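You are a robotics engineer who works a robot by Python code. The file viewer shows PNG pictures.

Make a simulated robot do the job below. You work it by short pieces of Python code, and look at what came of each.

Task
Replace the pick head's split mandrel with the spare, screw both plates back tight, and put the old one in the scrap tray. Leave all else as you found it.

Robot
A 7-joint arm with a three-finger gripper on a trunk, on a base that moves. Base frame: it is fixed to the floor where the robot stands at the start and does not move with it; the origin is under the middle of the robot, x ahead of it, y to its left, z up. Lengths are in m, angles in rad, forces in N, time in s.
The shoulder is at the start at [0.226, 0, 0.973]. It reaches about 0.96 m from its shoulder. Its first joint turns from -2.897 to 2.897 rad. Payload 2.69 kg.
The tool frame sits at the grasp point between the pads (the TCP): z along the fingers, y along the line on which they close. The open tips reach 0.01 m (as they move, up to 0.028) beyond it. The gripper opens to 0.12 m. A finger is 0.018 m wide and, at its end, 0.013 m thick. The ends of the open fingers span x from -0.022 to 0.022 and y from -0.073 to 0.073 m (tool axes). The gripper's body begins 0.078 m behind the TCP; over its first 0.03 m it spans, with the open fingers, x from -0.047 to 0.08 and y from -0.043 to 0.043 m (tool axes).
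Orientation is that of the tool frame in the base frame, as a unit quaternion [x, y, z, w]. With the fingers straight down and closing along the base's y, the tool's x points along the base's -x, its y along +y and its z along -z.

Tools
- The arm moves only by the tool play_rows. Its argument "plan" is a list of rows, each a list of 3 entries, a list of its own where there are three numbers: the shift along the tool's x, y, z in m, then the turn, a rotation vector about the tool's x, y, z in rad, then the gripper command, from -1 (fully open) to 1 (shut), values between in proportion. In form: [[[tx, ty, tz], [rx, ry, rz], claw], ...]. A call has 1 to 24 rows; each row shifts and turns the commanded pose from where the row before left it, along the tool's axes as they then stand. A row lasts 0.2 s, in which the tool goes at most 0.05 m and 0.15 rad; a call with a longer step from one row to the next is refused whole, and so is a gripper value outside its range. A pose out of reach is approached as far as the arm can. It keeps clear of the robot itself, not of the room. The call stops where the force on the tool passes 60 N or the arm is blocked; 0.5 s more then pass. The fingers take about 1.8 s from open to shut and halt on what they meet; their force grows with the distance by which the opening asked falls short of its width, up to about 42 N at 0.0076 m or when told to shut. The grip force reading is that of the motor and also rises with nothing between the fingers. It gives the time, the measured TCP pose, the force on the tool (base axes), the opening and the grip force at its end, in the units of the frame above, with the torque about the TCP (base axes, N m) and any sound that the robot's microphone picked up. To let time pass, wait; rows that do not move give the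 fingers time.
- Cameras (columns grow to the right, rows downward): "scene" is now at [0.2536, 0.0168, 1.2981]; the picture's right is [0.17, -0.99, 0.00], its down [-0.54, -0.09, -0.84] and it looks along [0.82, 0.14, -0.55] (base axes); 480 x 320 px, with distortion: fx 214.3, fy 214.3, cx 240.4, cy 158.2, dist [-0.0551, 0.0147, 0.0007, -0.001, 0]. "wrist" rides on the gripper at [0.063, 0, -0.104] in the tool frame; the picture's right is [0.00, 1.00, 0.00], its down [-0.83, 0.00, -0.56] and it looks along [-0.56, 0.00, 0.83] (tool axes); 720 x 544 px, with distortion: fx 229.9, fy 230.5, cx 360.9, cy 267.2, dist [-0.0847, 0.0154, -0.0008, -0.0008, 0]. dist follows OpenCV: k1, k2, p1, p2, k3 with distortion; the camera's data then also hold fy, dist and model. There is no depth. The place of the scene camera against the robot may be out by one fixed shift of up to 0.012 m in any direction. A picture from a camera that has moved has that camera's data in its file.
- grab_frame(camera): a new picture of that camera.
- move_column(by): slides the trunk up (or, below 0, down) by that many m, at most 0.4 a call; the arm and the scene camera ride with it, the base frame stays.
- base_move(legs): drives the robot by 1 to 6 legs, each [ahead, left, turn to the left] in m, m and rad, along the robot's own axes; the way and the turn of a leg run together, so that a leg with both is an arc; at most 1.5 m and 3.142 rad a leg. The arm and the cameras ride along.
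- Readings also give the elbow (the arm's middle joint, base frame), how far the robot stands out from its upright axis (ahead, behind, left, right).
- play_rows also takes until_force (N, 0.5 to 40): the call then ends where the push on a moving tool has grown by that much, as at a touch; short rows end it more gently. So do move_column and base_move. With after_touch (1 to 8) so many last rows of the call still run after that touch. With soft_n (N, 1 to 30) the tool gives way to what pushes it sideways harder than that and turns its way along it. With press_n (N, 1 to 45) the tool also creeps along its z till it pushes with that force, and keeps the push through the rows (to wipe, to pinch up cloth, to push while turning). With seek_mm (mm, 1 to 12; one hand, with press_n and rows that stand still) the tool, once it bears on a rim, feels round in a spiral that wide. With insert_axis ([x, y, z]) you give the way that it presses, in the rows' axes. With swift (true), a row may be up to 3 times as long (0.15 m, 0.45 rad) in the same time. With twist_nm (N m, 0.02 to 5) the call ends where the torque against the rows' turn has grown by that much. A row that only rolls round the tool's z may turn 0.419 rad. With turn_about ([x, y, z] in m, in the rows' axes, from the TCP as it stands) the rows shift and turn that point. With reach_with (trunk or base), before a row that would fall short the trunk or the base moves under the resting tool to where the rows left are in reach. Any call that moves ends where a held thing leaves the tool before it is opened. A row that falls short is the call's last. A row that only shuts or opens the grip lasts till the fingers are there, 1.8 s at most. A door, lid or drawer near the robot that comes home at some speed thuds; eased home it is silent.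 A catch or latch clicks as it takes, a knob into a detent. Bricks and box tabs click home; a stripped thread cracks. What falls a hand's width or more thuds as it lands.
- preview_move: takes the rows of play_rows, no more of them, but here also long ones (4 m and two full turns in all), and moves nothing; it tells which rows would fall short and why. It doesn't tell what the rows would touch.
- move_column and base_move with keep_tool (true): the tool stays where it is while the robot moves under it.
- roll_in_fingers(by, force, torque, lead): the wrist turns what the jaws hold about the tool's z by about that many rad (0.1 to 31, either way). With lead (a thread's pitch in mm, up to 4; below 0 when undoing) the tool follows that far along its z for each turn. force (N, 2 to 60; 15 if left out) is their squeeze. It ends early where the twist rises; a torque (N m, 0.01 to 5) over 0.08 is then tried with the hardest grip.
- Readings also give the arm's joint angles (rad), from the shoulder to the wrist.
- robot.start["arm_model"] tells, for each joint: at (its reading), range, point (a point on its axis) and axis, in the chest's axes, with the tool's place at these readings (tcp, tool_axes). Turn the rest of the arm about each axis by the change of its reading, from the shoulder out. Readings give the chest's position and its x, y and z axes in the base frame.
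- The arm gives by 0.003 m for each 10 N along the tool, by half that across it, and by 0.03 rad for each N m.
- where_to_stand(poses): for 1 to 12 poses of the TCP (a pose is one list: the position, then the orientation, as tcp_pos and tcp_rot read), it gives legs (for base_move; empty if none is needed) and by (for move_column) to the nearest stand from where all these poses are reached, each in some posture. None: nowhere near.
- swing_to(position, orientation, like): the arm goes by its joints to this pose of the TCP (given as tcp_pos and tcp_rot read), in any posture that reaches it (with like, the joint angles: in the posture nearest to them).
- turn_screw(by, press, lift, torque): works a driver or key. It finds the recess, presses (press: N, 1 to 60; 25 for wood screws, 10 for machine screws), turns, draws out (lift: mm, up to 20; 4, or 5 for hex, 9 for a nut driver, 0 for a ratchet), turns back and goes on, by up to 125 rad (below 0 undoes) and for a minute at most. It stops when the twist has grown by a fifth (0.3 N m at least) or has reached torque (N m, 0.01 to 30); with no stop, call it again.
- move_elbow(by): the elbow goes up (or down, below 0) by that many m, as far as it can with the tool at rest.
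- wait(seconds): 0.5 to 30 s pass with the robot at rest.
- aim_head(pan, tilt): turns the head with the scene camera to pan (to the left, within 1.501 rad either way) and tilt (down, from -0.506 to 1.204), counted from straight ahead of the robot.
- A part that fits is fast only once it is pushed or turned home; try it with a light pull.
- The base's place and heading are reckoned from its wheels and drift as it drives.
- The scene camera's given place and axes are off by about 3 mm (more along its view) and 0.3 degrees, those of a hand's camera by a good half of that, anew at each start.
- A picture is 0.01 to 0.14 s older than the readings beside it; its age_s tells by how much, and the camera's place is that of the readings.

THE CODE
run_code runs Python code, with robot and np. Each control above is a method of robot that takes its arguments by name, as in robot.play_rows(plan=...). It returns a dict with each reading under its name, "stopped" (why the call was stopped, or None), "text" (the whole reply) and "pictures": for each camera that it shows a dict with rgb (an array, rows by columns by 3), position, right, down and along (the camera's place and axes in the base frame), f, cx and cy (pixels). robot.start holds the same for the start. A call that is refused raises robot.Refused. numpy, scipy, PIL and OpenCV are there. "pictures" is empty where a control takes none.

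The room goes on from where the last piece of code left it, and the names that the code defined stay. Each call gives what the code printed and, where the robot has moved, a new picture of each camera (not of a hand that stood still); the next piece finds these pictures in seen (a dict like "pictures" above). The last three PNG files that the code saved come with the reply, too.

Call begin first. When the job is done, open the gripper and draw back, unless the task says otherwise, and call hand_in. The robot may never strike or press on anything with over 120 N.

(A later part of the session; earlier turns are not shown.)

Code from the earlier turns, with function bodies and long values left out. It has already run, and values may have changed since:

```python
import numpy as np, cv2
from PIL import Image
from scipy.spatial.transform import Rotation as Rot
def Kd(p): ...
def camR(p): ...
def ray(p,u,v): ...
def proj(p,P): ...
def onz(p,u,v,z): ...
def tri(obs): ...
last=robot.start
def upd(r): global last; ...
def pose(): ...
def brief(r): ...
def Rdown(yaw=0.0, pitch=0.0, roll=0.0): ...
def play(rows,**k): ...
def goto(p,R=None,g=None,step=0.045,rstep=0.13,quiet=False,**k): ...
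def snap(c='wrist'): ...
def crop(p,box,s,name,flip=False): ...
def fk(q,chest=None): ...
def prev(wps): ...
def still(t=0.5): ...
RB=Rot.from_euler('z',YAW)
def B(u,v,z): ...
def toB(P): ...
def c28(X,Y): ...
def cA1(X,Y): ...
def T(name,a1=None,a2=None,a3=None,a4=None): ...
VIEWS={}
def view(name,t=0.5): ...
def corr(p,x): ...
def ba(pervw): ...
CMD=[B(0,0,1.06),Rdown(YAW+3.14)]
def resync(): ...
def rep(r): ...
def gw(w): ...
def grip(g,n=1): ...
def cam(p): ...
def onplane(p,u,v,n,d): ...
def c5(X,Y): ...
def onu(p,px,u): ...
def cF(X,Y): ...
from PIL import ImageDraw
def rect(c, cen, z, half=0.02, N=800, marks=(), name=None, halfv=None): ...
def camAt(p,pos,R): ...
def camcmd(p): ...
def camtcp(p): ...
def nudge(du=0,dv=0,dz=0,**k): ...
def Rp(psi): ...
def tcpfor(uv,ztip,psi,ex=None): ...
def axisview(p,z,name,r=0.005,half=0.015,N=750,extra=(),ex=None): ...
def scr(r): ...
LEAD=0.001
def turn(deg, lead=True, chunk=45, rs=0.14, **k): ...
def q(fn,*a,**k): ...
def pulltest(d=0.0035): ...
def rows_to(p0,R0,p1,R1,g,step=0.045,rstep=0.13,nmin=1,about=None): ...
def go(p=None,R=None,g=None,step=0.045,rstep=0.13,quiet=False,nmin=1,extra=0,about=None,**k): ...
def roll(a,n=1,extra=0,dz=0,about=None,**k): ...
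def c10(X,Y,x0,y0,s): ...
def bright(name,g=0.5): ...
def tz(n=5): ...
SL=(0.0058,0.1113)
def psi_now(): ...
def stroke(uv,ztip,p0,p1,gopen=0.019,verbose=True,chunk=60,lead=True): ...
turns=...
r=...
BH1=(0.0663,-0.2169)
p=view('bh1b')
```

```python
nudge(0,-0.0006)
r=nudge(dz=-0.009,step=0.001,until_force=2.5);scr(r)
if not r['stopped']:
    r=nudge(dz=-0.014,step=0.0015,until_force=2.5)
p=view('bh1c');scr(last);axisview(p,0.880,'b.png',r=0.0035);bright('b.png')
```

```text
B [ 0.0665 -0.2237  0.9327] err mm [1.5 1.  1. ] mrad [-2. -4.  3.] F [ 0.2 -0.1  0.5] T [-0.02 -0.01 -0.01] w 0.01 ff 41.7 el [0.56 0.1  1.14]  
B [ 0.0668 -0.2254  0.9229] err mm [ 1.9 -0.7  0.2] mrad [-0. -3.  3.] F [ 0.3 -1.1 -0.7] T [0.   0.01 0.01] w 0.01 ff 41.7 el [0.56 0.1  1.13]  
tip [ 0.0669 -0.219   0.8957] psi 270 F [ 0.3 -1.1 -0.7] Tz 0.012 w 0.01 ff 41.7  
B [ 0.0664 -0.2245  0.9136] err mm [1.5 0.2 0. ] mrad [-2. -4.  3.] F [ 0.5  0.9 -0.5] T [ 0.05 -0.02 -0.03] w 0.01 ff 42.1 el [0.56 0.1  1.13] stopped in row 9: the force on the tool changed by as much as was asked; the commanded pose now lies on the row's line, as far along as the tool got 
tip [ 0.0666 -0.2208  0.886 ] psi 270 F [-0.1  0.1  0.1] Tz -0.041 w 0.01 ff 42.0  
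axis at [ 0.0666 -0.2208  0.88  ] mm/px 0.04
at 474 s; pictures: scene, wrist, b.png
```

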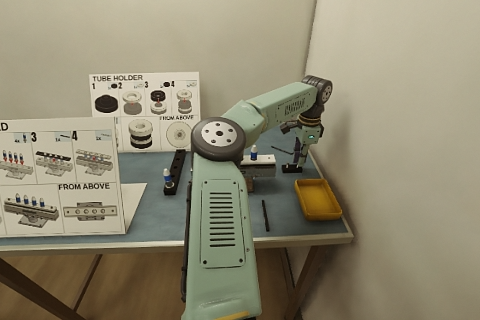

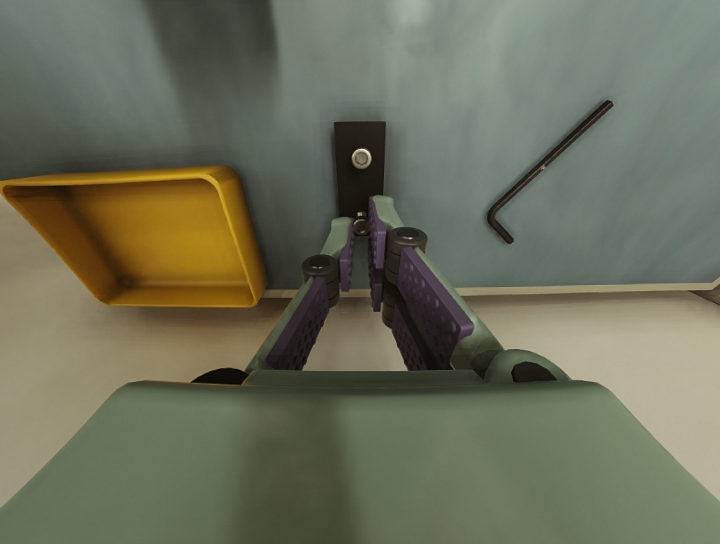

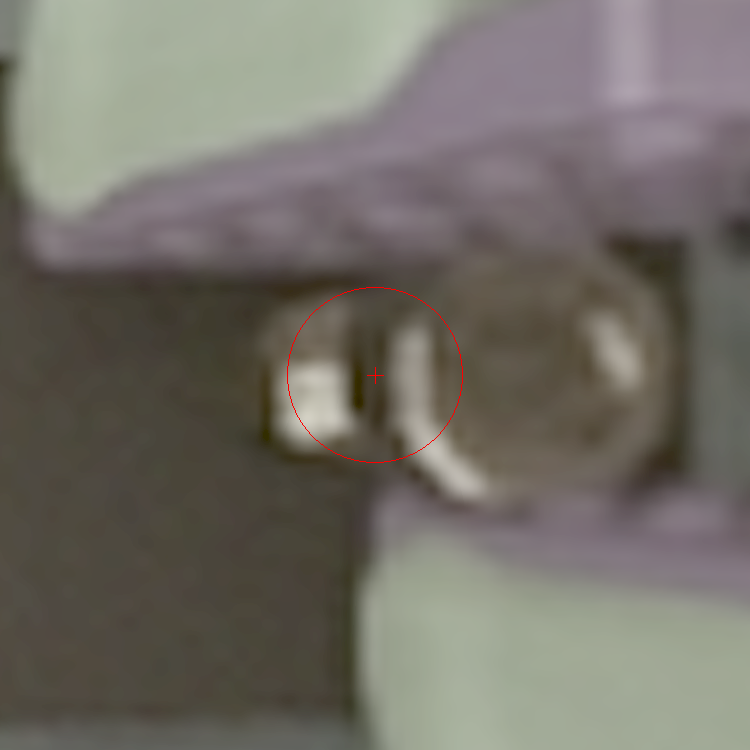

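```python
PARK_L=(CMD[0].copy(),CMD[1],np.array(last['tcp_pos']))
grip(gw(0.02),2);p=view('bh1f');axisview(p,0.897,'a.png');bright('a.png',.7)
nudge(dz=0.03,step=0.01)
go(tcpfor(BH1,1.04,270),Rp(270))
PC=(0.0081,0.0028);PSI=90.9
go(B(0.02,-0.08,1.07),Rp(180),g=gw(0.052))
go(B(PC[0],PC[1],1.06),Rp(PSI))
go(B(PC[0],PC[1],0.998),Rp(PSI),step=0.015)
p=view('wp1');rep(last)
def toolview(p,z,name,x0=-0.13,x1=0.13,hy=0.03,res=0.0002,lines=(0.018,),gam=1.0,circles=()):
    # view on the plane z (bench) in tool axes: right=+x of tool, down=+y of tool
    c=camtcp(p);R=Rot.from_quat(p['rot']);ex=R.apply([1,0,0]);ey=R.apply([0,1,0]);ez=R.apply([0,0,1])
    xs=np.arange(x0,x1,res)+res/2;ys=np.arange(-hy,hy,res)+res/2
    X,Y=np.meshgrid(xs,ys);P=p['tcp']+X.reshape(-1,1)*ex+Y.reshape(-1,1)*ey;P=P+np.outer((z-P[:,2])/ez[2],ez)
    K,d=Kd(c);Q=(P-c['position'])@camR(c);x=Q[:,0]/Q[:,2];y=Q[:,1]/Q[:,2];r2=x*x+y*y;k=1+d[0]*r2+d[1]*r2*r2
    xd=x*k+2*d[2]*x*y+d[3]*(r2+2*x*x);yd=y*k+d[2]*(r2+2*y*y)+2*d[3]*x*y
    im=cv2.remap(c['rgb'],(K[0,0]*xd+K[0,2]).reshape(X.shape).astype('f4'),(K[1,1]*yd+K[1,2]).reshape(X.shape).astype('f4'),cv2.INTER_CUBIC)
    if name:
        I=Image.fromarray(((im/255.)**gam*255).astype('u1'));D=ImageDraw.Draw(I)
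        for l in lines:
            for s in (-1,1):
                for xx in range(0,I.width,16): D.line([xx,(s*l+hy)/res-.5,xx+4,(s*l+hy)/res-.5],fill='red')
        D.line([-x0/res,0,-x0/res,12],fill='red')
        for cx,cy,r in circles:
            a=(cx-x0)/res-.5;b=(cy+hy)/res-.5;D.ellipse([a-r/res,b-r/res,a+r/res,b+r/res],outline='red');D.line([a-5,b,a+5,b],fill='red');D.line([a,b-5,a,b+5],fill='red')
        I.save(name)
    return im,xs,ys
toolview(p,0.9605,'b.png');
```

```text
B [ 0.0673 -0.2255  0.9154] err mm [ 2.4 -0.8  1.8] mrad [-2. -4.  3.] F [-0.  -0.2 -0. ] T [ 0.    0.   -0.01] w 0.0203 ff 0.0 el [0.56 0.1  1.13]  
axis at [ 0.0675 -0.2191  0.897 ] mm/px 0.04
B [ 0.0651 -0.2252  0.9456] err mm [ 0.2 -0.4  2. ] mrad [-2. -4.  3.] F [-0.8 -0.3  0. ] T [-0.01 -0.02  0.02] w 0.0203 ff 0.1 el [0.56 0.1  1.14]  
B [ 0.0667 -0.2241  1.0696] err mm [ 0.4 -0.7  2.4] mrad [-0. -3.  3.] F [-0.5  1.1  0.9] T [ 0.01 -0.    0.01] w 0.0203 ff 0.1 el [0.55 0.05 1.19]  
B [ 0.0203 -0.0795  1.0709] err mm [0.3 0.5 0.9] mrad [ 5. -9.  4.] F [-0.5 -0.1  0. ] T [-0.01  0.    0.04] w 0.0524 ff 0.1 el [0.49 0.2  1.19]  
B [0.0094 0.0037 1.0625] err mm [1.3 0.9 2.5] mrad [ 4. -7.  0.] F [0.3 0.3 0.1] T [ 0.02 -0.   -0.01] w 0.0524 ff 0.0 el [0.45 0.25 1.17]  
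B [0.0096 0.0041 1.0002] err mm [1.5 1.3 2.2] mrad [ 4. -5.  3.] F [1.2 0.1 0.8] T [ 0.02 -0.    0.02] w 0.0524 ff 0.0 el [0.44 0.27 1.14]  
B [0.0096 0.0044 1.0005] err mm [1.5 1.6 2.5] mrad [ 1. -4.  3.] F [ 0.1  0.1 -0.2] T [0.03 0.04 0.01] w 0.0524 ff 0.1 el [0.44 0.27 1.14]
at 486 s; pictures: scene, wrist, a.png, b.png
```

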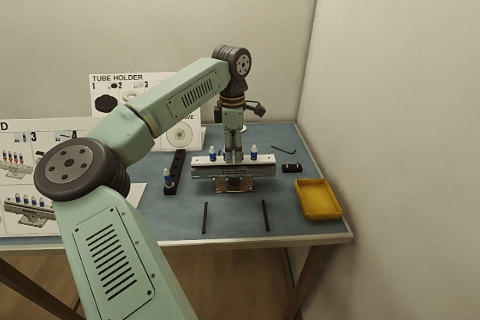

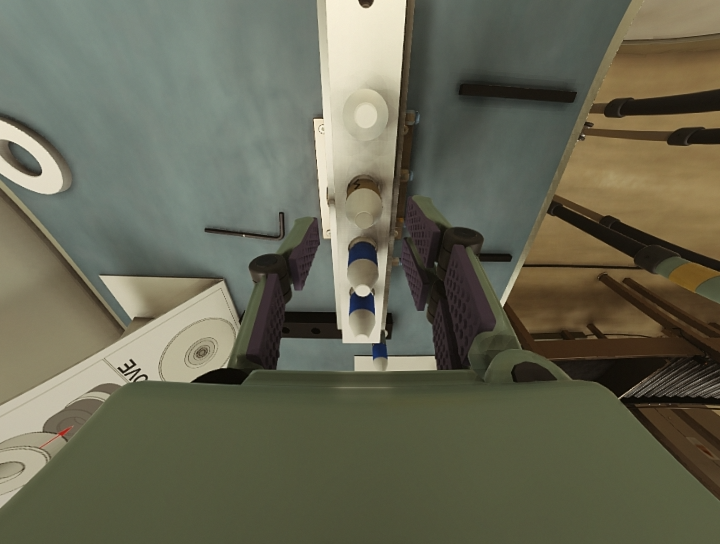

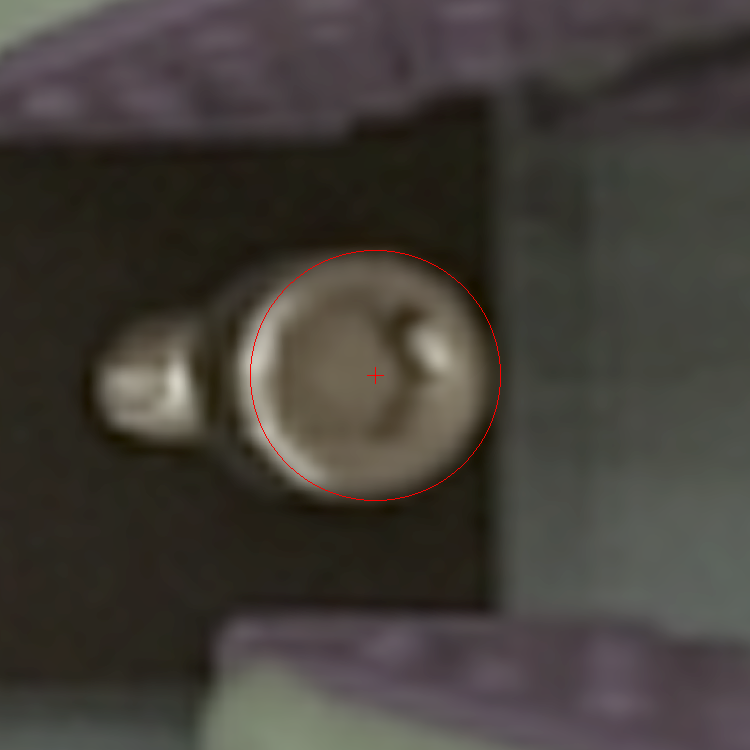

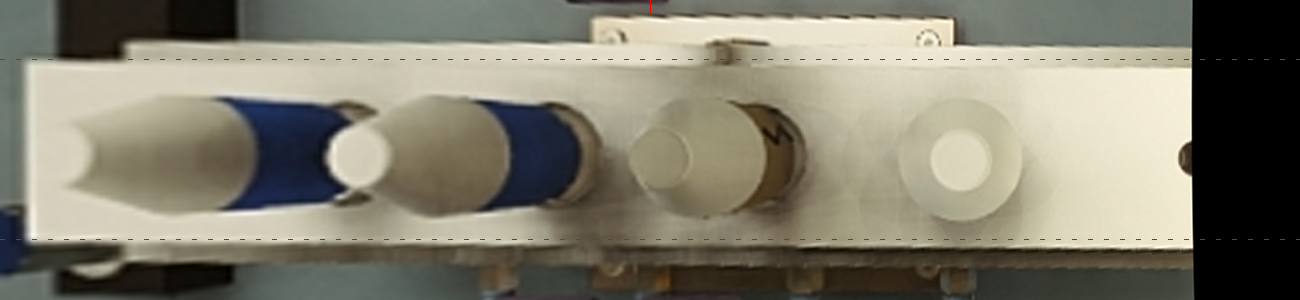

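```python
def absorb(dp,dr=(0,0,0)):
    CMD[0]=CMD[0]+RB.apply(np.array(dp)*1e-3);CMD[1]=Rot.from_rotvec(RB.apply(np.array(dr)*1e-3))*CMD[1]
def tnudge(x=0,y=0,z=0,rx=0,ry=0,rz=0,**k):
    return go(CMD[0]+CMD[1].apply([x,y,z]),CMD[1]*Rot.from_rotvec([rx,ry,rz]),**k)
absorb((1.4,1.2,2.2),(3,-5,2))
PSI=90.9+np.degrees(0.002-0.006);PC=(0.0084,0.0036)
go(B(PC[0],PC[1],0.990),Rp(PSI),step=0.005)
go(B(PC[0],PC[1],0.9545+0.0274),Rp(PSI),step=0.003,until_force=3)
p=view('wp2');rep(last);toolview(p,0.9605,'b.png');crop(p,(260,150,460,330),6,'a.png')
```

```text
B [0.0076 0.0025 0.9893] err mm [-0.9 -1.  -0.7] mrad [-1.  4.  1.] F [-0.1 -0.1 -0.6] T [0.   0.01 0.  ] w 0.0524 ff 0.0 el [0.44 0.27 1.13]  
B [0.0088 0.0028 0.9821] err mm [ 0.4 -0.8  0.2] mrad [0. 0. 1.] F [-0.4  0.7  0.2] T [0.01 0.01 0.02] w 0.0524 ff 0.0 el [0.44 0.27 1.13]  
B [0.0087 0.0028 0.9821] err mm [ 0.3 -0.8  0.2] mrad [0. 3. 1.] F [0.1 0.  0.4] T [ 0.02 -0.   -0.01] w 0.0524 ff 0.0 el [0.44 0.27 1.13]
at 489 s; pictures: scene, wrist, b.png, a.png
```

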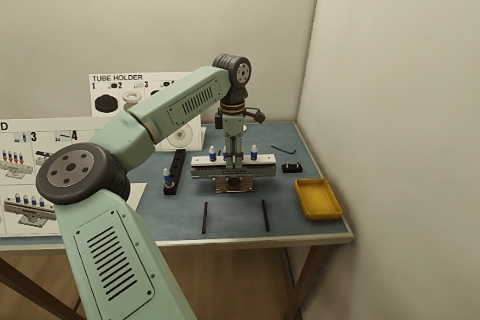

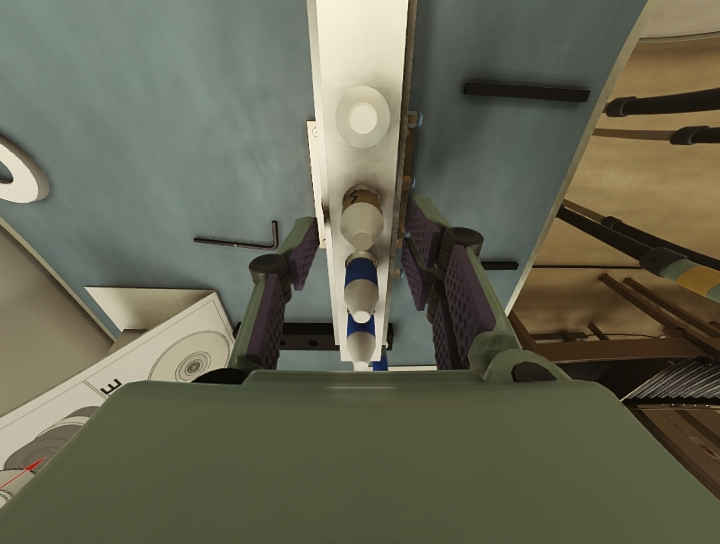

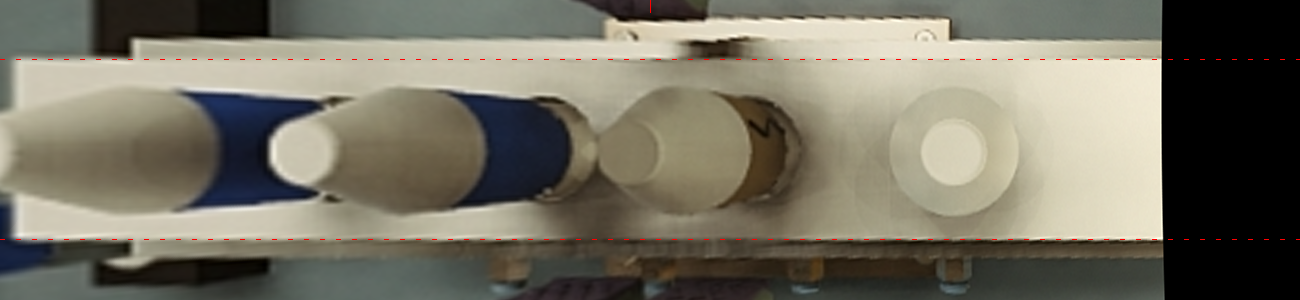

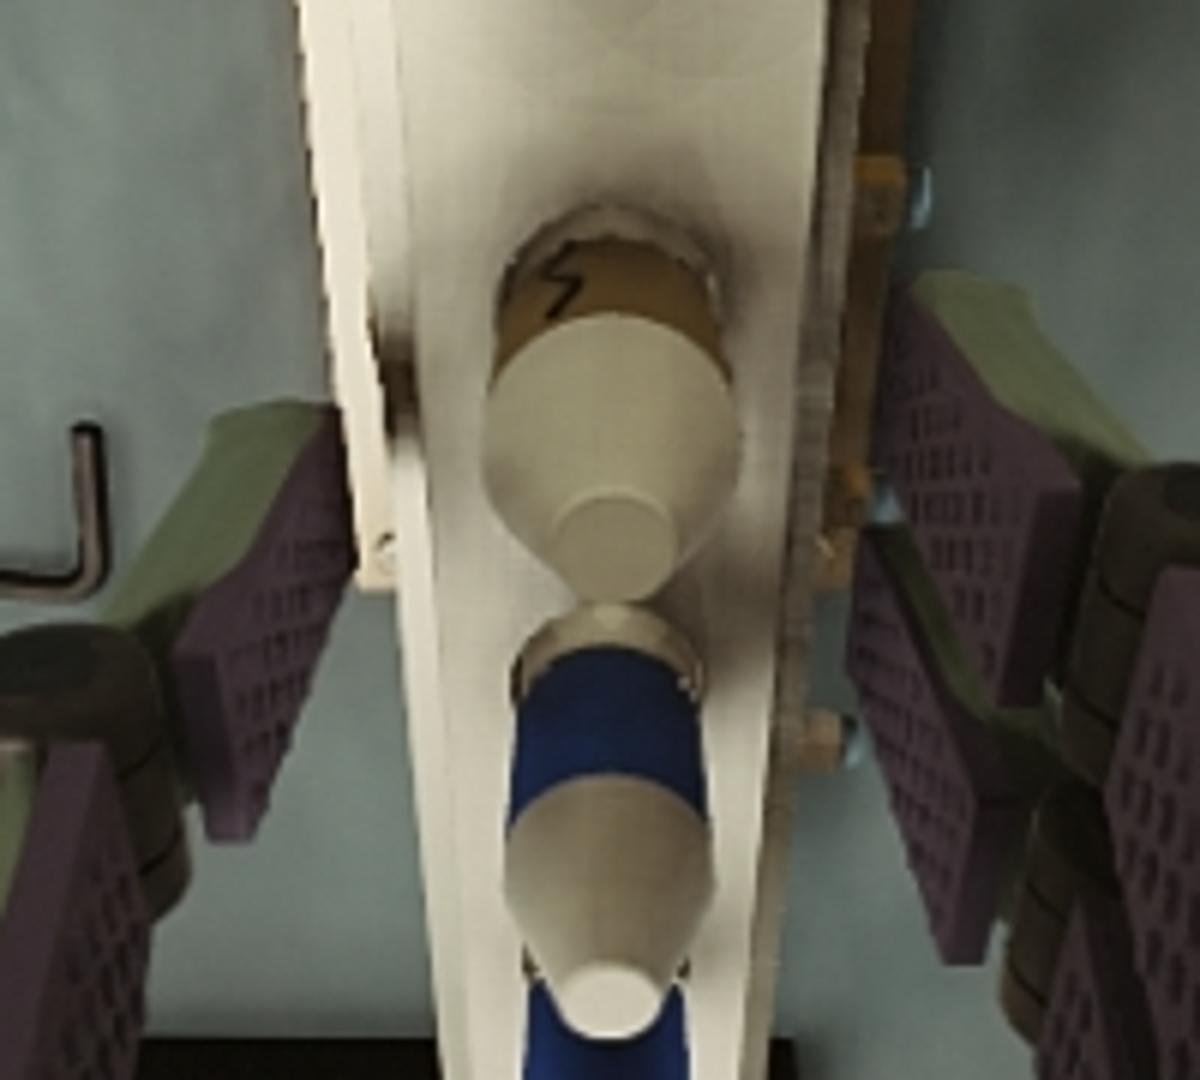

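```python
nudge(dz=-0.0006)
grip(gw(0.040));grip(gw(0.026),2);rep(still(1))
WHITE_PICK=(CMD[0].copy(),CMD[1])
p=view('wp3');toolview(p,0.9605,'a.png')
for i in range(3):
    r=nudge(dz=0.003,step=0.0015,extra=2)
p=view('wp4');toolview(p,0.9695,'b.png');crop(p,(260,150,460,330),6,'c.png')
```

```text
B [0.0087 0.0028 0.9821] err mm [ 0.3 -0.8  0.8] mrad [0. 3. 1.] F [ 0.3 -0.2  0.6] T [ 0.02 -0.   -0.03] w 0.0524 ff 0.0 el [0.44 0.27 1.13]  
B [0.0087 0.0028 0.9822] err mm [ 0.3 -0.8  0.9] mrad [0. 3. 1.] F [-0.2  0.  -0. ] T [ 0.04 -0.02  0.  ] w 0.0406 ff 0.4 el [0.44 0.27 1.13]  
B [0.0086 0.0028 0.9822] err mm [ 0.2 -0.8  0.9] mrad [0. 3. 1.] F [-0.1 -0.1 -0.2] T [-0.02  0.01 -0.02] w 0.0361 ff 37.9 el [0.44 0.27 1.13]  
B [0.0087 0.0028 0.9822] err mm [ 0.3 -0.8  0.9] mrad [0. 3. 1.] F [-0.1  0.1  0.2] T [-0.03  0.04  0.  ] w 0.0361 ff 37.5 el [0.44 0.27 1.13]  
B [0.0083 0.0017 0.9826] err mm [-0.1 -1.9 -1.7] mrad [-1.  4.  1.] F [-0.   0.3 -0.4] T [ 0.02 -0.01 -0.01] w 0.0361 ff 37.6 el [0.44 0.27 1.13]  
B [0.0076 0.0023 0.9877] err mm [-0.8 -1.3  0.4] mrad [0. 3. 1.] F [ 0.3 -0.3 -0.5] T [0.   0.02 0.01] w 0.0361 ff 38.0 el [0.44 0.27 1.13]  
B [0.0069 0.0031 0.9899] err mm [-1.6 -0.5 -0.4] mrad [0. 3. 1.] F [ 0.1 -0.8 -0.5] T [-0.   -0.02  0.01] w 0.0361 ff 38.0 el [0.44 0.27 1.13]
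at 496 s; pictures: scene, wrist, a.png, b.png, c.png
```

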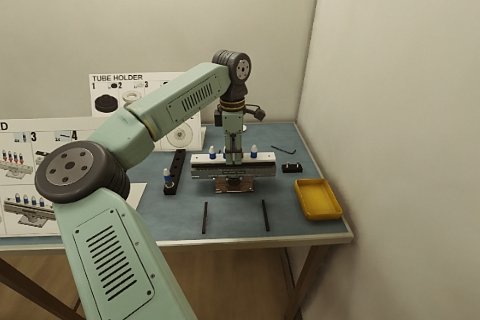

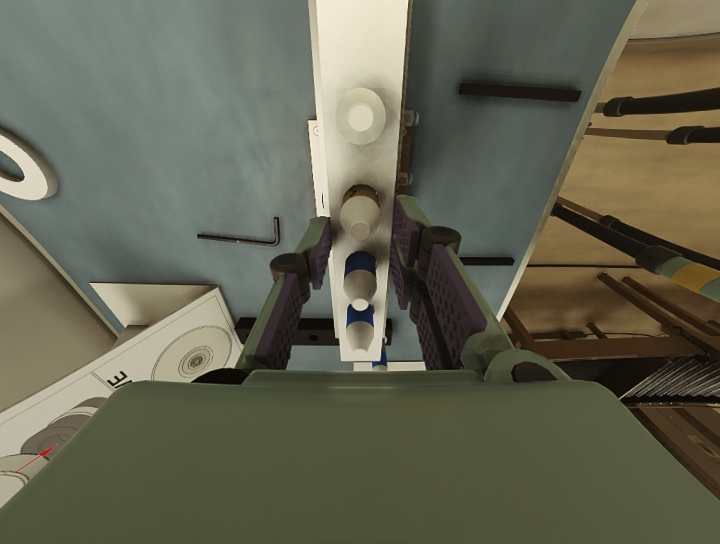

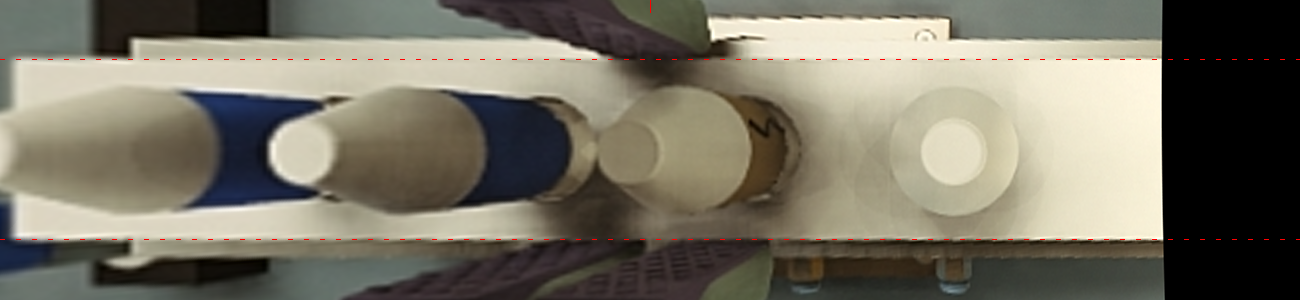

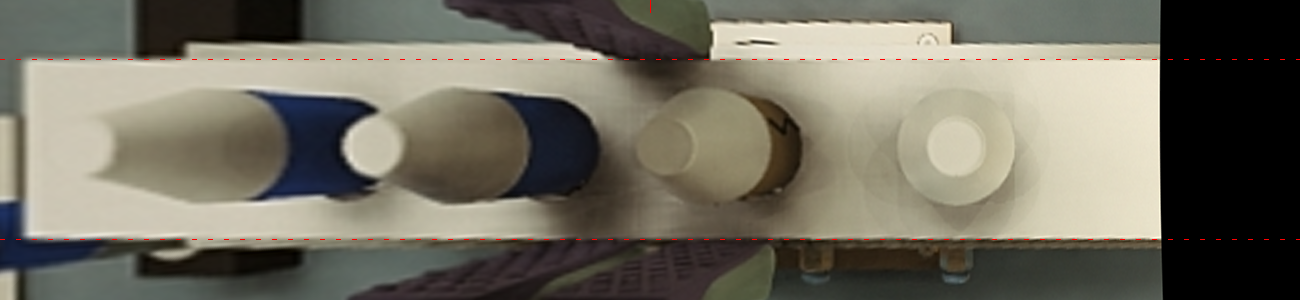

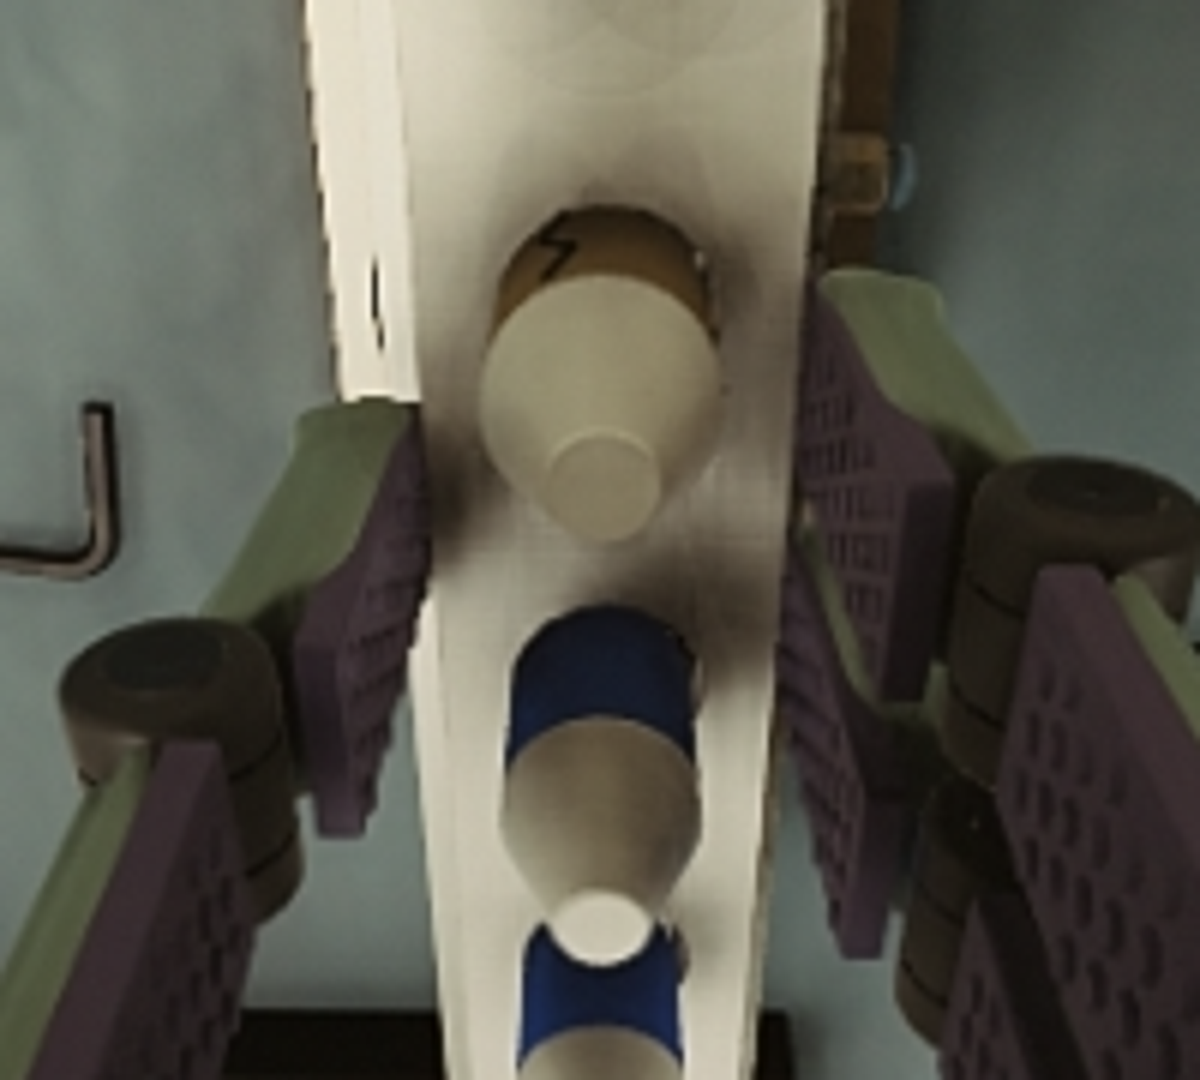

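```python
nudge(0.0006,0,0.003,extra=2)
for i in range(5):
    r=nudge(dz=0.008,step=0.002,until_force=3)
    if r['stopped']: break
if not r['stopped']: nudge(dz=0.022,step=0.005)
p=view('wp5');toolview(p,p['tcp'][2]-0.0215,'a.png');S=snap('scene');crop(S,(170,110,310,210),8,'b.png')
```

```text
B [0.0078 0.004  0.9926] err mm [-1.3  0.4 -0.7] mrad [-1.  2.  1.] F [ 0.4  0.4 -0.5] T [-0.    0.03 -0.01] w 0.0361 ff 38.0 el [0.44 0.27 1.14]  
B [0.0088 0.0024 1.0005] err mm [-0.3 -1.2 -0.8] mrad [-1.  2.  1.] F [-0.4 -0.6 -1. ] T [-0.01  0.   -0.01] w 0.0267 ff 0.1 el [0.44 0.27 1.14]  
!! []
B [0.0087 0.0037 0.9994] err mm [0. 0. 0.] mrad [0. 0. 0.] F [-0.3 -0.3  0.2] T [-0.01 -0.01  0.03] w 0.0267 ff 0.1 el [0.44 0.27 1.14] stopped in row 2: the held thing left the tool; the commanded pose is now the measured one
at 499 s; pictures: scene, wrist, a.png, b.png
```

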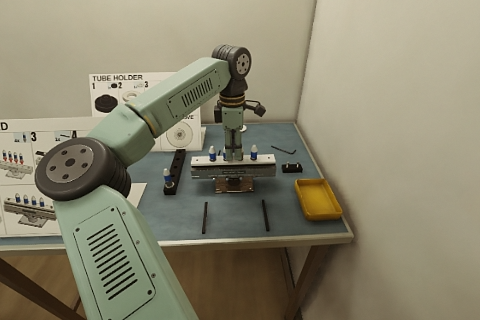

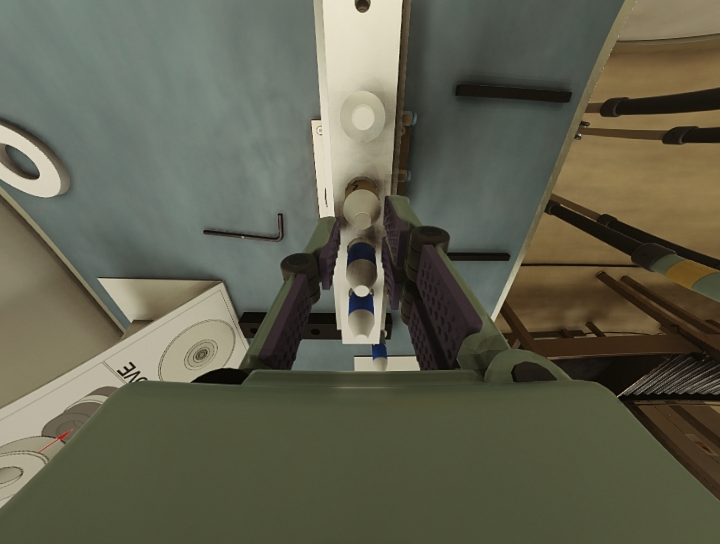

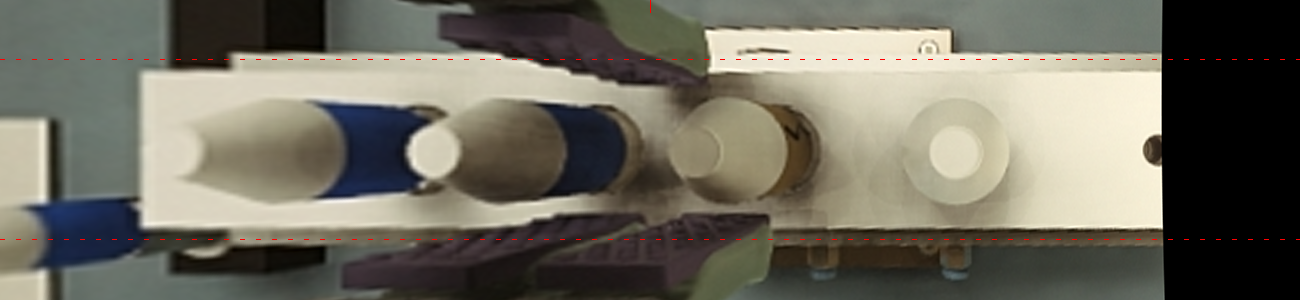

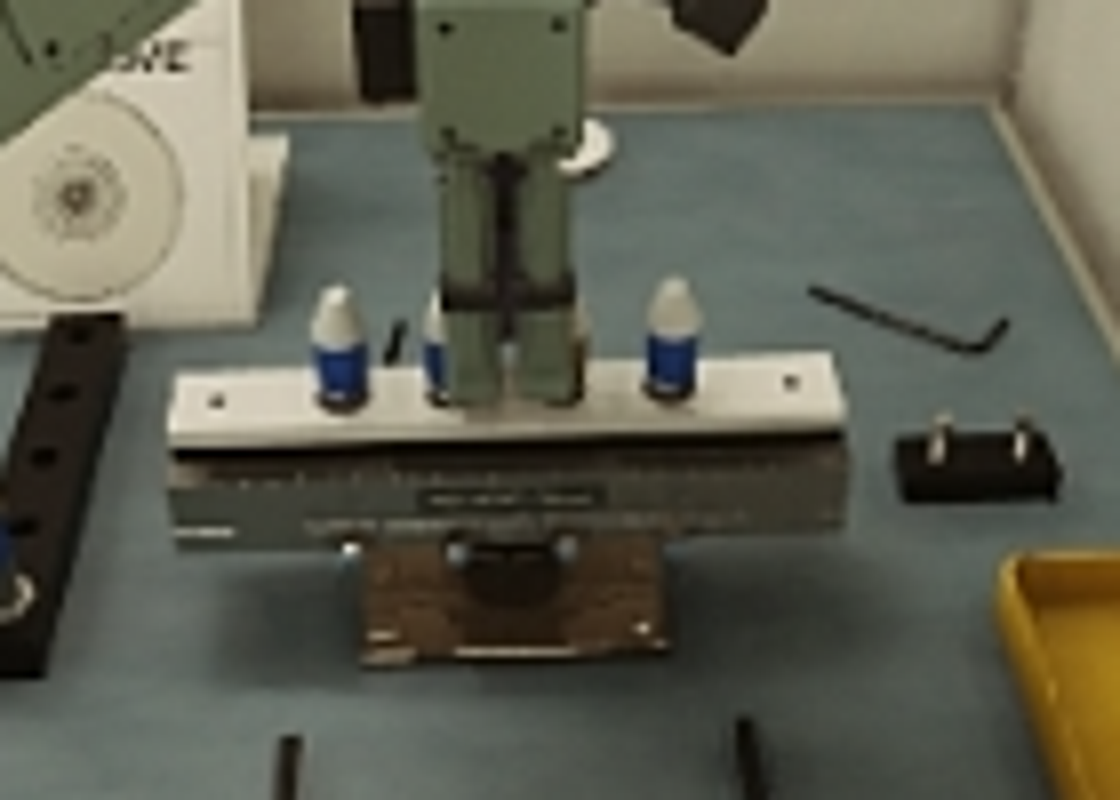

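```python
print(last['text'])
ims=[np.asarray(Image.fromarray(VIEWS[n]['rgb']).crop((300,180,430,370)).resize((520,760),Image.BICUBIC)) for n in ('wp2','wp3','wp4')]
Image.fromarray(np.hstack(ims)).save('a.png')
for n in ('wp2','wp3','wp4'):
    g=VIEWS[n]['rgb'].astype(float).mean(2)
    print(n,g[355:368,343:347].mean(1).round(0),g[355:368,377:380].mean(1).round(0))
    print(g[5:15,395:412].mean(0).round(0))
```

```text
time_s: 499.1
tcp_pos: [0.7578, 0.1154, 0.9994]
tcp_rot: [0.779, -0.627, 0.0, 0.001]
contact_force: [0.0, 0.3, 0.3]
mean force: [0.09, 0.13, 0.45]
wrist_torque: [0.0, -0.03, 0.02]
width: 0.0267
finger_force: 0.0
joint angles: [-0.986, 1.845, 1.344, 1.477, 1.309, 1.815, 0.801]
elbow: [0.4441, 0.2691, 1.1403]
trunk travel left (down, up): [-0.612, 0.001]
robot x, y, heading: [-0.0012, 0.0009, -0.002]
stands out: [0.808, 0.306, 0.337, 0.306]
chest position: [0.1252, 0.0001, 1.0362]
chest axes: [[1.0, 0.0, 0.0], [0.0, 1.0, 0.0], [0.0, 0.0, 1.0]]
head pan, tilt: [0.171, 0.649]
wp2 [196. 198. 197. 196. 198. 198. 129.  99. 103. 104. 104. 104. 103.] [200. 200. 201. 201. 206. 204.  81.  33.  39.  42.  42.  44.  46.]
[221. 221. 221. 221. 221. 221. 221. 221. 221. 220. 221. 225. 158.  41.
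  59.  69.  69.]
wp3 [208. 208. 208. 208. 211. 206. 135. 106. 110. 111. 111. 111. 110.] [212. 213. 213. 215. 220. 205.  80.  35.  41.  44.  45.  47.  48.]
[234. 234. 234. 234. 234. 234. 234. 234. 233. 232. 234. 236. 156.  43.
  66.  73.  74.]
wp4 [194. 195. 194. 194. 196. 192. 123.  96.  99. 100. 100. 101. 102.] [198. 197. 198. 199. 205. 192.  78.  39.  42.  49.  98. 113. 118.]
[219. 218. 219. 219. 218. 219. 218. 218. 218. 217. 218. 219. 155.  60.
  80.  89.  89.]
at 499 s; pictures: a.png
```

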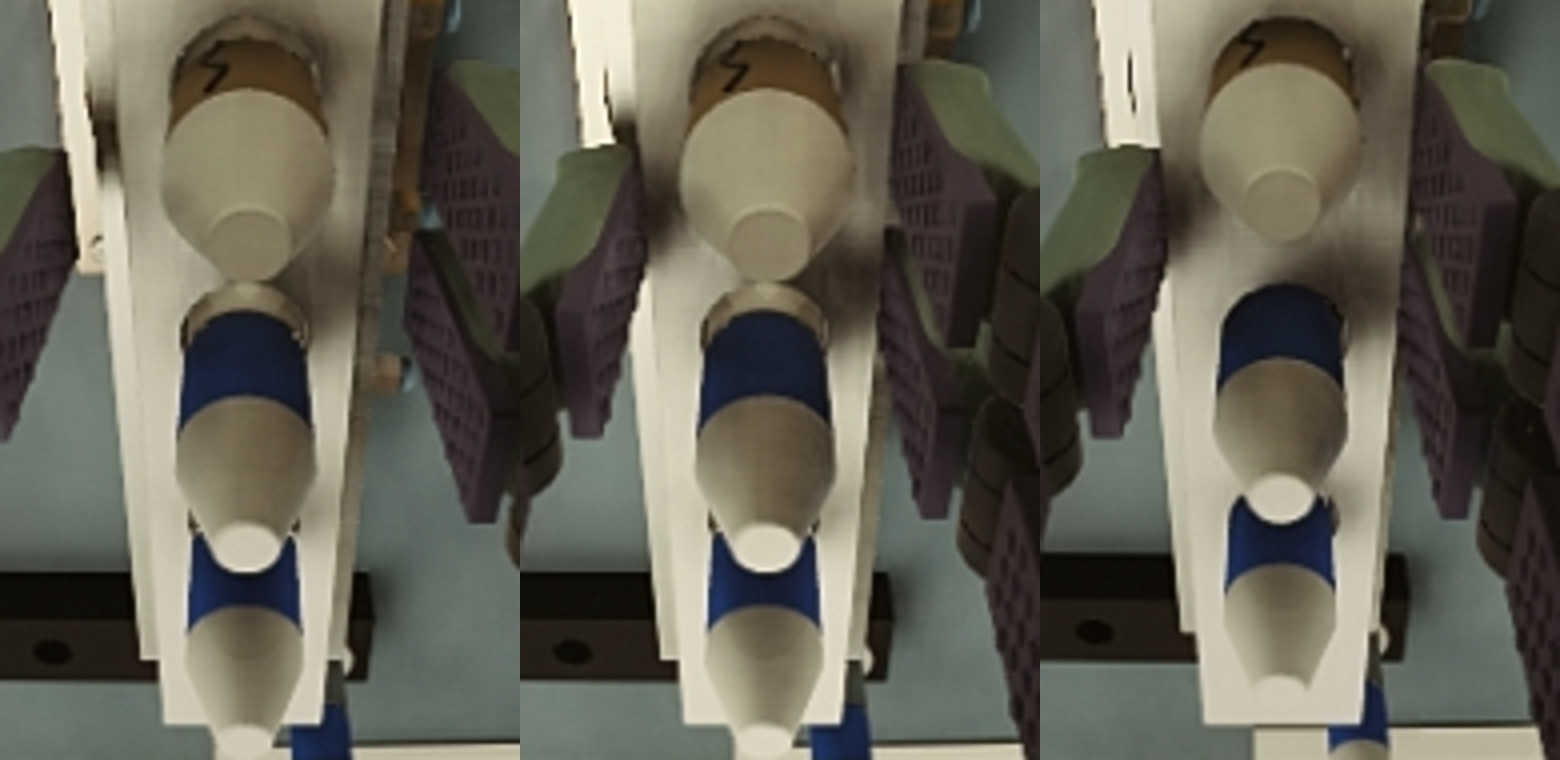

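```python
def edges(p,z,xr,half=0.018,win=0.003):
    im,xs,ys=toolview(p,z,None,res=0.0001);g=cv2.GaussianBlur(im.astype('f4').mean(2),(0,0),2)
    out=[]
    for a,b in xr:
        m=(xs>a)&(xs<b);pr=g[:,m].mean(1);d=np.abs(np.gradient(pr));e=[]
        for s in (-1,1):
            k=np.where(np.abs(ys-s*half)<win)[0];e.append(ys[k[np.argmax(d[k])]])
        out.append(((a+b)/2,e[0]*1e3,e[1]*1e3))
    return np.round(out,2)
grip(gw(0.052),2)
go(B(PC[0],PC[1]-0.0005,0.990),Rp(PSI),step=0.005)
go(B(PC[0],PC[1]-0.0005,0.9808),Rp(PSI),step=0.003,until_force=3)
p=view('wp6');rep(last);toolview(p,0.9605,'b.png');print(edges(p,0.9605,[(-0.122,-0.108),(0.08,0.095)]))
```

```text
B [0.0087 0.0037 0.9994] err mm [0. 0. 0.] mrad [0. 0. 0.] F [-0.1 -0.  -0.1] T [-0.01 -0.04  0.04] w 0.0524 ff 0.1 el [0.44 0.27 1.14]  
B [0.0086 0.0024 0.9911] err mm [ 0.1 -0.7  1.1] mrad [-1.  2.  1.] F [-0.2 -0.7  0.2] T [-0.02  0.02  0.  ] w 0.0524 ff 0.0 el [0.45 0.27 1.13]  
B [0.0081 0.0019 0.9824] err mm [-0.4 -1.2  1.6] mrad [-1.  2.  1.] F [-0.6  0.3 -0.3] T [-0.03 -0.    0.  ] w 0.0524 ff 0.1 el [0.44 0.27 1.13]  
B [0.008  0.0017 0.9825] err mm [-0.4 -1.4  1.7] mrad [-1.  2.  1.] F [ 0.1 -0.  -0.1] T [-0.01 -0.01  0.04] w 0.0524 ff 0.1 el [0.44 0.27 1.13]  
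[[ -0.12 -18.15  18.05]
 [  0.09 -18.15  18.05]]
at 503 s; pictures: scene, wrist, b.png
```

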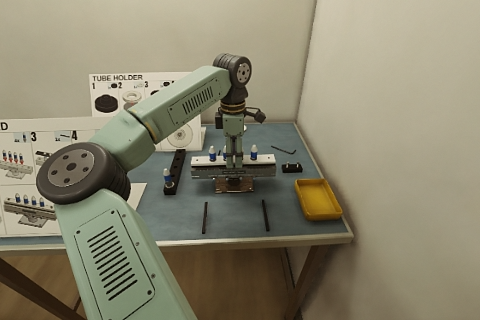

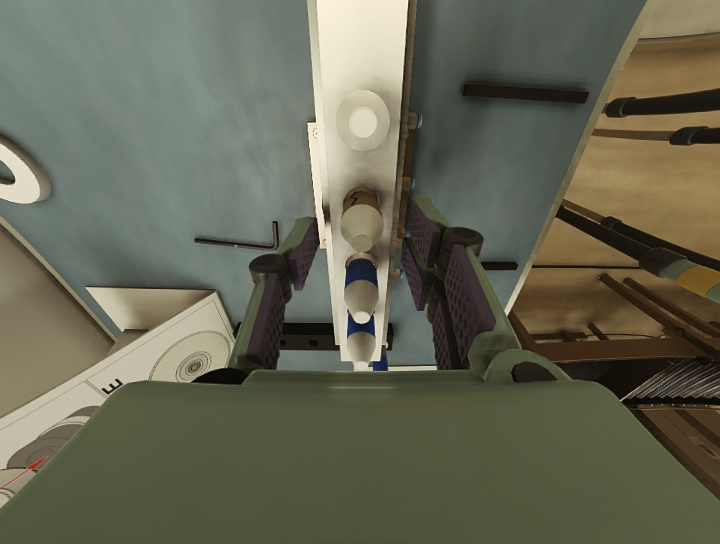

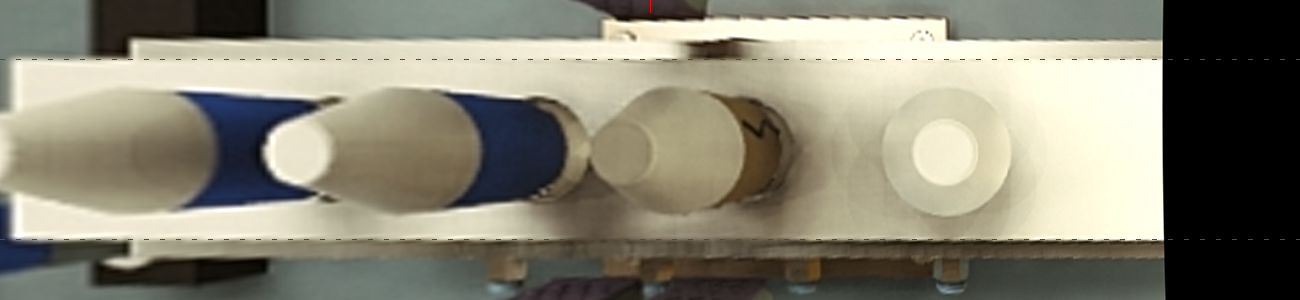

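```python
nudge(0,0.0008,-0.0018)
grip(gw(0.040));grip(gw(0.026),2);rep(still(1))
WHITE_PICK=(CMD[0].copy(),CMD[1])
def endrow(p):
    g=p['rgb'].astype(float).mean(2)[345:369,344:348].mean(1);d=-np.diff(g);k=np.argmax(d);w=np.clip(d[max(k-1,0):k+2],0,None)
    return round(345.5+(np.arange(max(k-1,0),max(k-1,0)+len(w))*w).sum()/w.sum(),2)
print(endrow(snap()))
for i in range(8):
    r=nudge(du=0.0004 if i==1 else 0,dz=0.0025,step=0.00125,extra=2);print('   ',endrow(snap()))
    if r['stopped'] or r['width']<0.034 or np.linalg.norm(r['mean force'])>3.5: break
p=view('wp7');toolview(p,p['tcp'][2]-0.020,'b.png');S=snap('scene');crop(S,(170,110,310,210),8,'c.png')
```

```text
B [0.0085 0.0017 0.9799] err mm [ 0.1 -2.2  0.9] mrad [-1.  2.  1.] F [ 0.4 -0.7 -0.7] T [-0.02 -0.01  0.  ] w 0.0524 ff 0.1 el [0.44 0.27 1.13]  
B [0.0085 0.0017 0.9798] err mm [ 0.1 -2.2  0.8] mrad [-1.  2.  1.] F [ 0.3 -0.1  0.1] T [0.03 0.03 0.01] w 0.0399 ff 0.1 el [0.44 0.27 1.13]  
B [0.0084 0.0017 0.9799] err mm [ 0.  -2.2  0.9] mrad [-1.  2.  1.] F [-0.2  0.2 -0.1] T [0.   0.   0.03] w 0.0362 ff 37.6 el [0.44 0.27 1.13]  
B [0.0084 0.0017 0.9799] err mm [ 0.  -2.2  0.9] mrad [-1.  2.  1.] F [-0.6  0.  -0.1] T [-0.    0.03  0.01] w 0.0362 ff 38.0 el [0.44 0.27 1.13]  
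362.57
B [0.0073 0.0022 0.9818] err mm [-1.1 -1.7  0.3] mrad [-1.  2.  1.] F [ 0.2  0.2 -0.5] T [-0.01 -0.03 -0.02] w 0.0362 ff 37.5 el [0.44 0.27 1.13]  
    362.56
B [0.0079 0.0031 0.9839] err mm [-0.9 -0.8 -0.1] mrad [-4.  2.  1.] F [ 0.  -0.6 -0.2] T [-0.03  0.03  0.03] w 0.0362 ff 37.9 el [0.44 0.27 1.13]  
    362.56
B [0.0085 0.0026 0.9874] err mm [-0.3 -1.3  0.9] mrad [-1.  2.  1.] F [-0.1  0.1 -0.4] T [ 0.04 -0.02  0.  ] w 0.0362 ff 38.1 el [0.44 0.27 1.14]  
    362.56
B [0.0076 0.0033 0.9887] err mm [-1.2 -0.6 -0.3] mrad [-2.  6.  1.] F [-0.1 -2.1 -1.4] T [-0.06 -0.04  0.  ] w 0.0362 ff 37.0 el [0.44 0.27 1.13]  
    362.56
B [0.0084 0.0029 0.9932] err mm [-0.4 -1.1  1.7] mrad [-1.  5.  1.] F [-0.1 -0.9 -0.7] T [-0.02  0.05 -0.03] w 0.0362 ff 37.2 el [0.44 0.27 1.14]  
    362.55
B [0.0079 0.0037 0.9951] err mm [-0.9 -0.2  1.1] mrad [-1.  5.  1.] F [-0.2 -0.4 -0.7] T [-0.   -0.01  0.01] w 0.0362 ff 38.5 el [0.44 0.27 1.14]  
    362.55
B [0.0077 0.0032 0.9978] err mm [-1.1 -0.7  1.3] mrad [-1.  5.  1.] F [-0.1 -0.4 -0.9] T [ 0.01 -0.01 -0.01] w 0.0362 ff 37.6 el [0.44 0.27 1.14]  
    362.56
B [0.0087 0.0027 0.9997] err mm [-0.1 -1.2  0.7] mrad [1. 3. 1.] F [-0.2 -0.3 -0.8] T [-0.03 -0.   -0.02] w 0.0362 ff 38.0 el [0.44 0.27 1.14]  
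    362.52
at 514 s; pictures: scene, wrist, b.png, c.png
```

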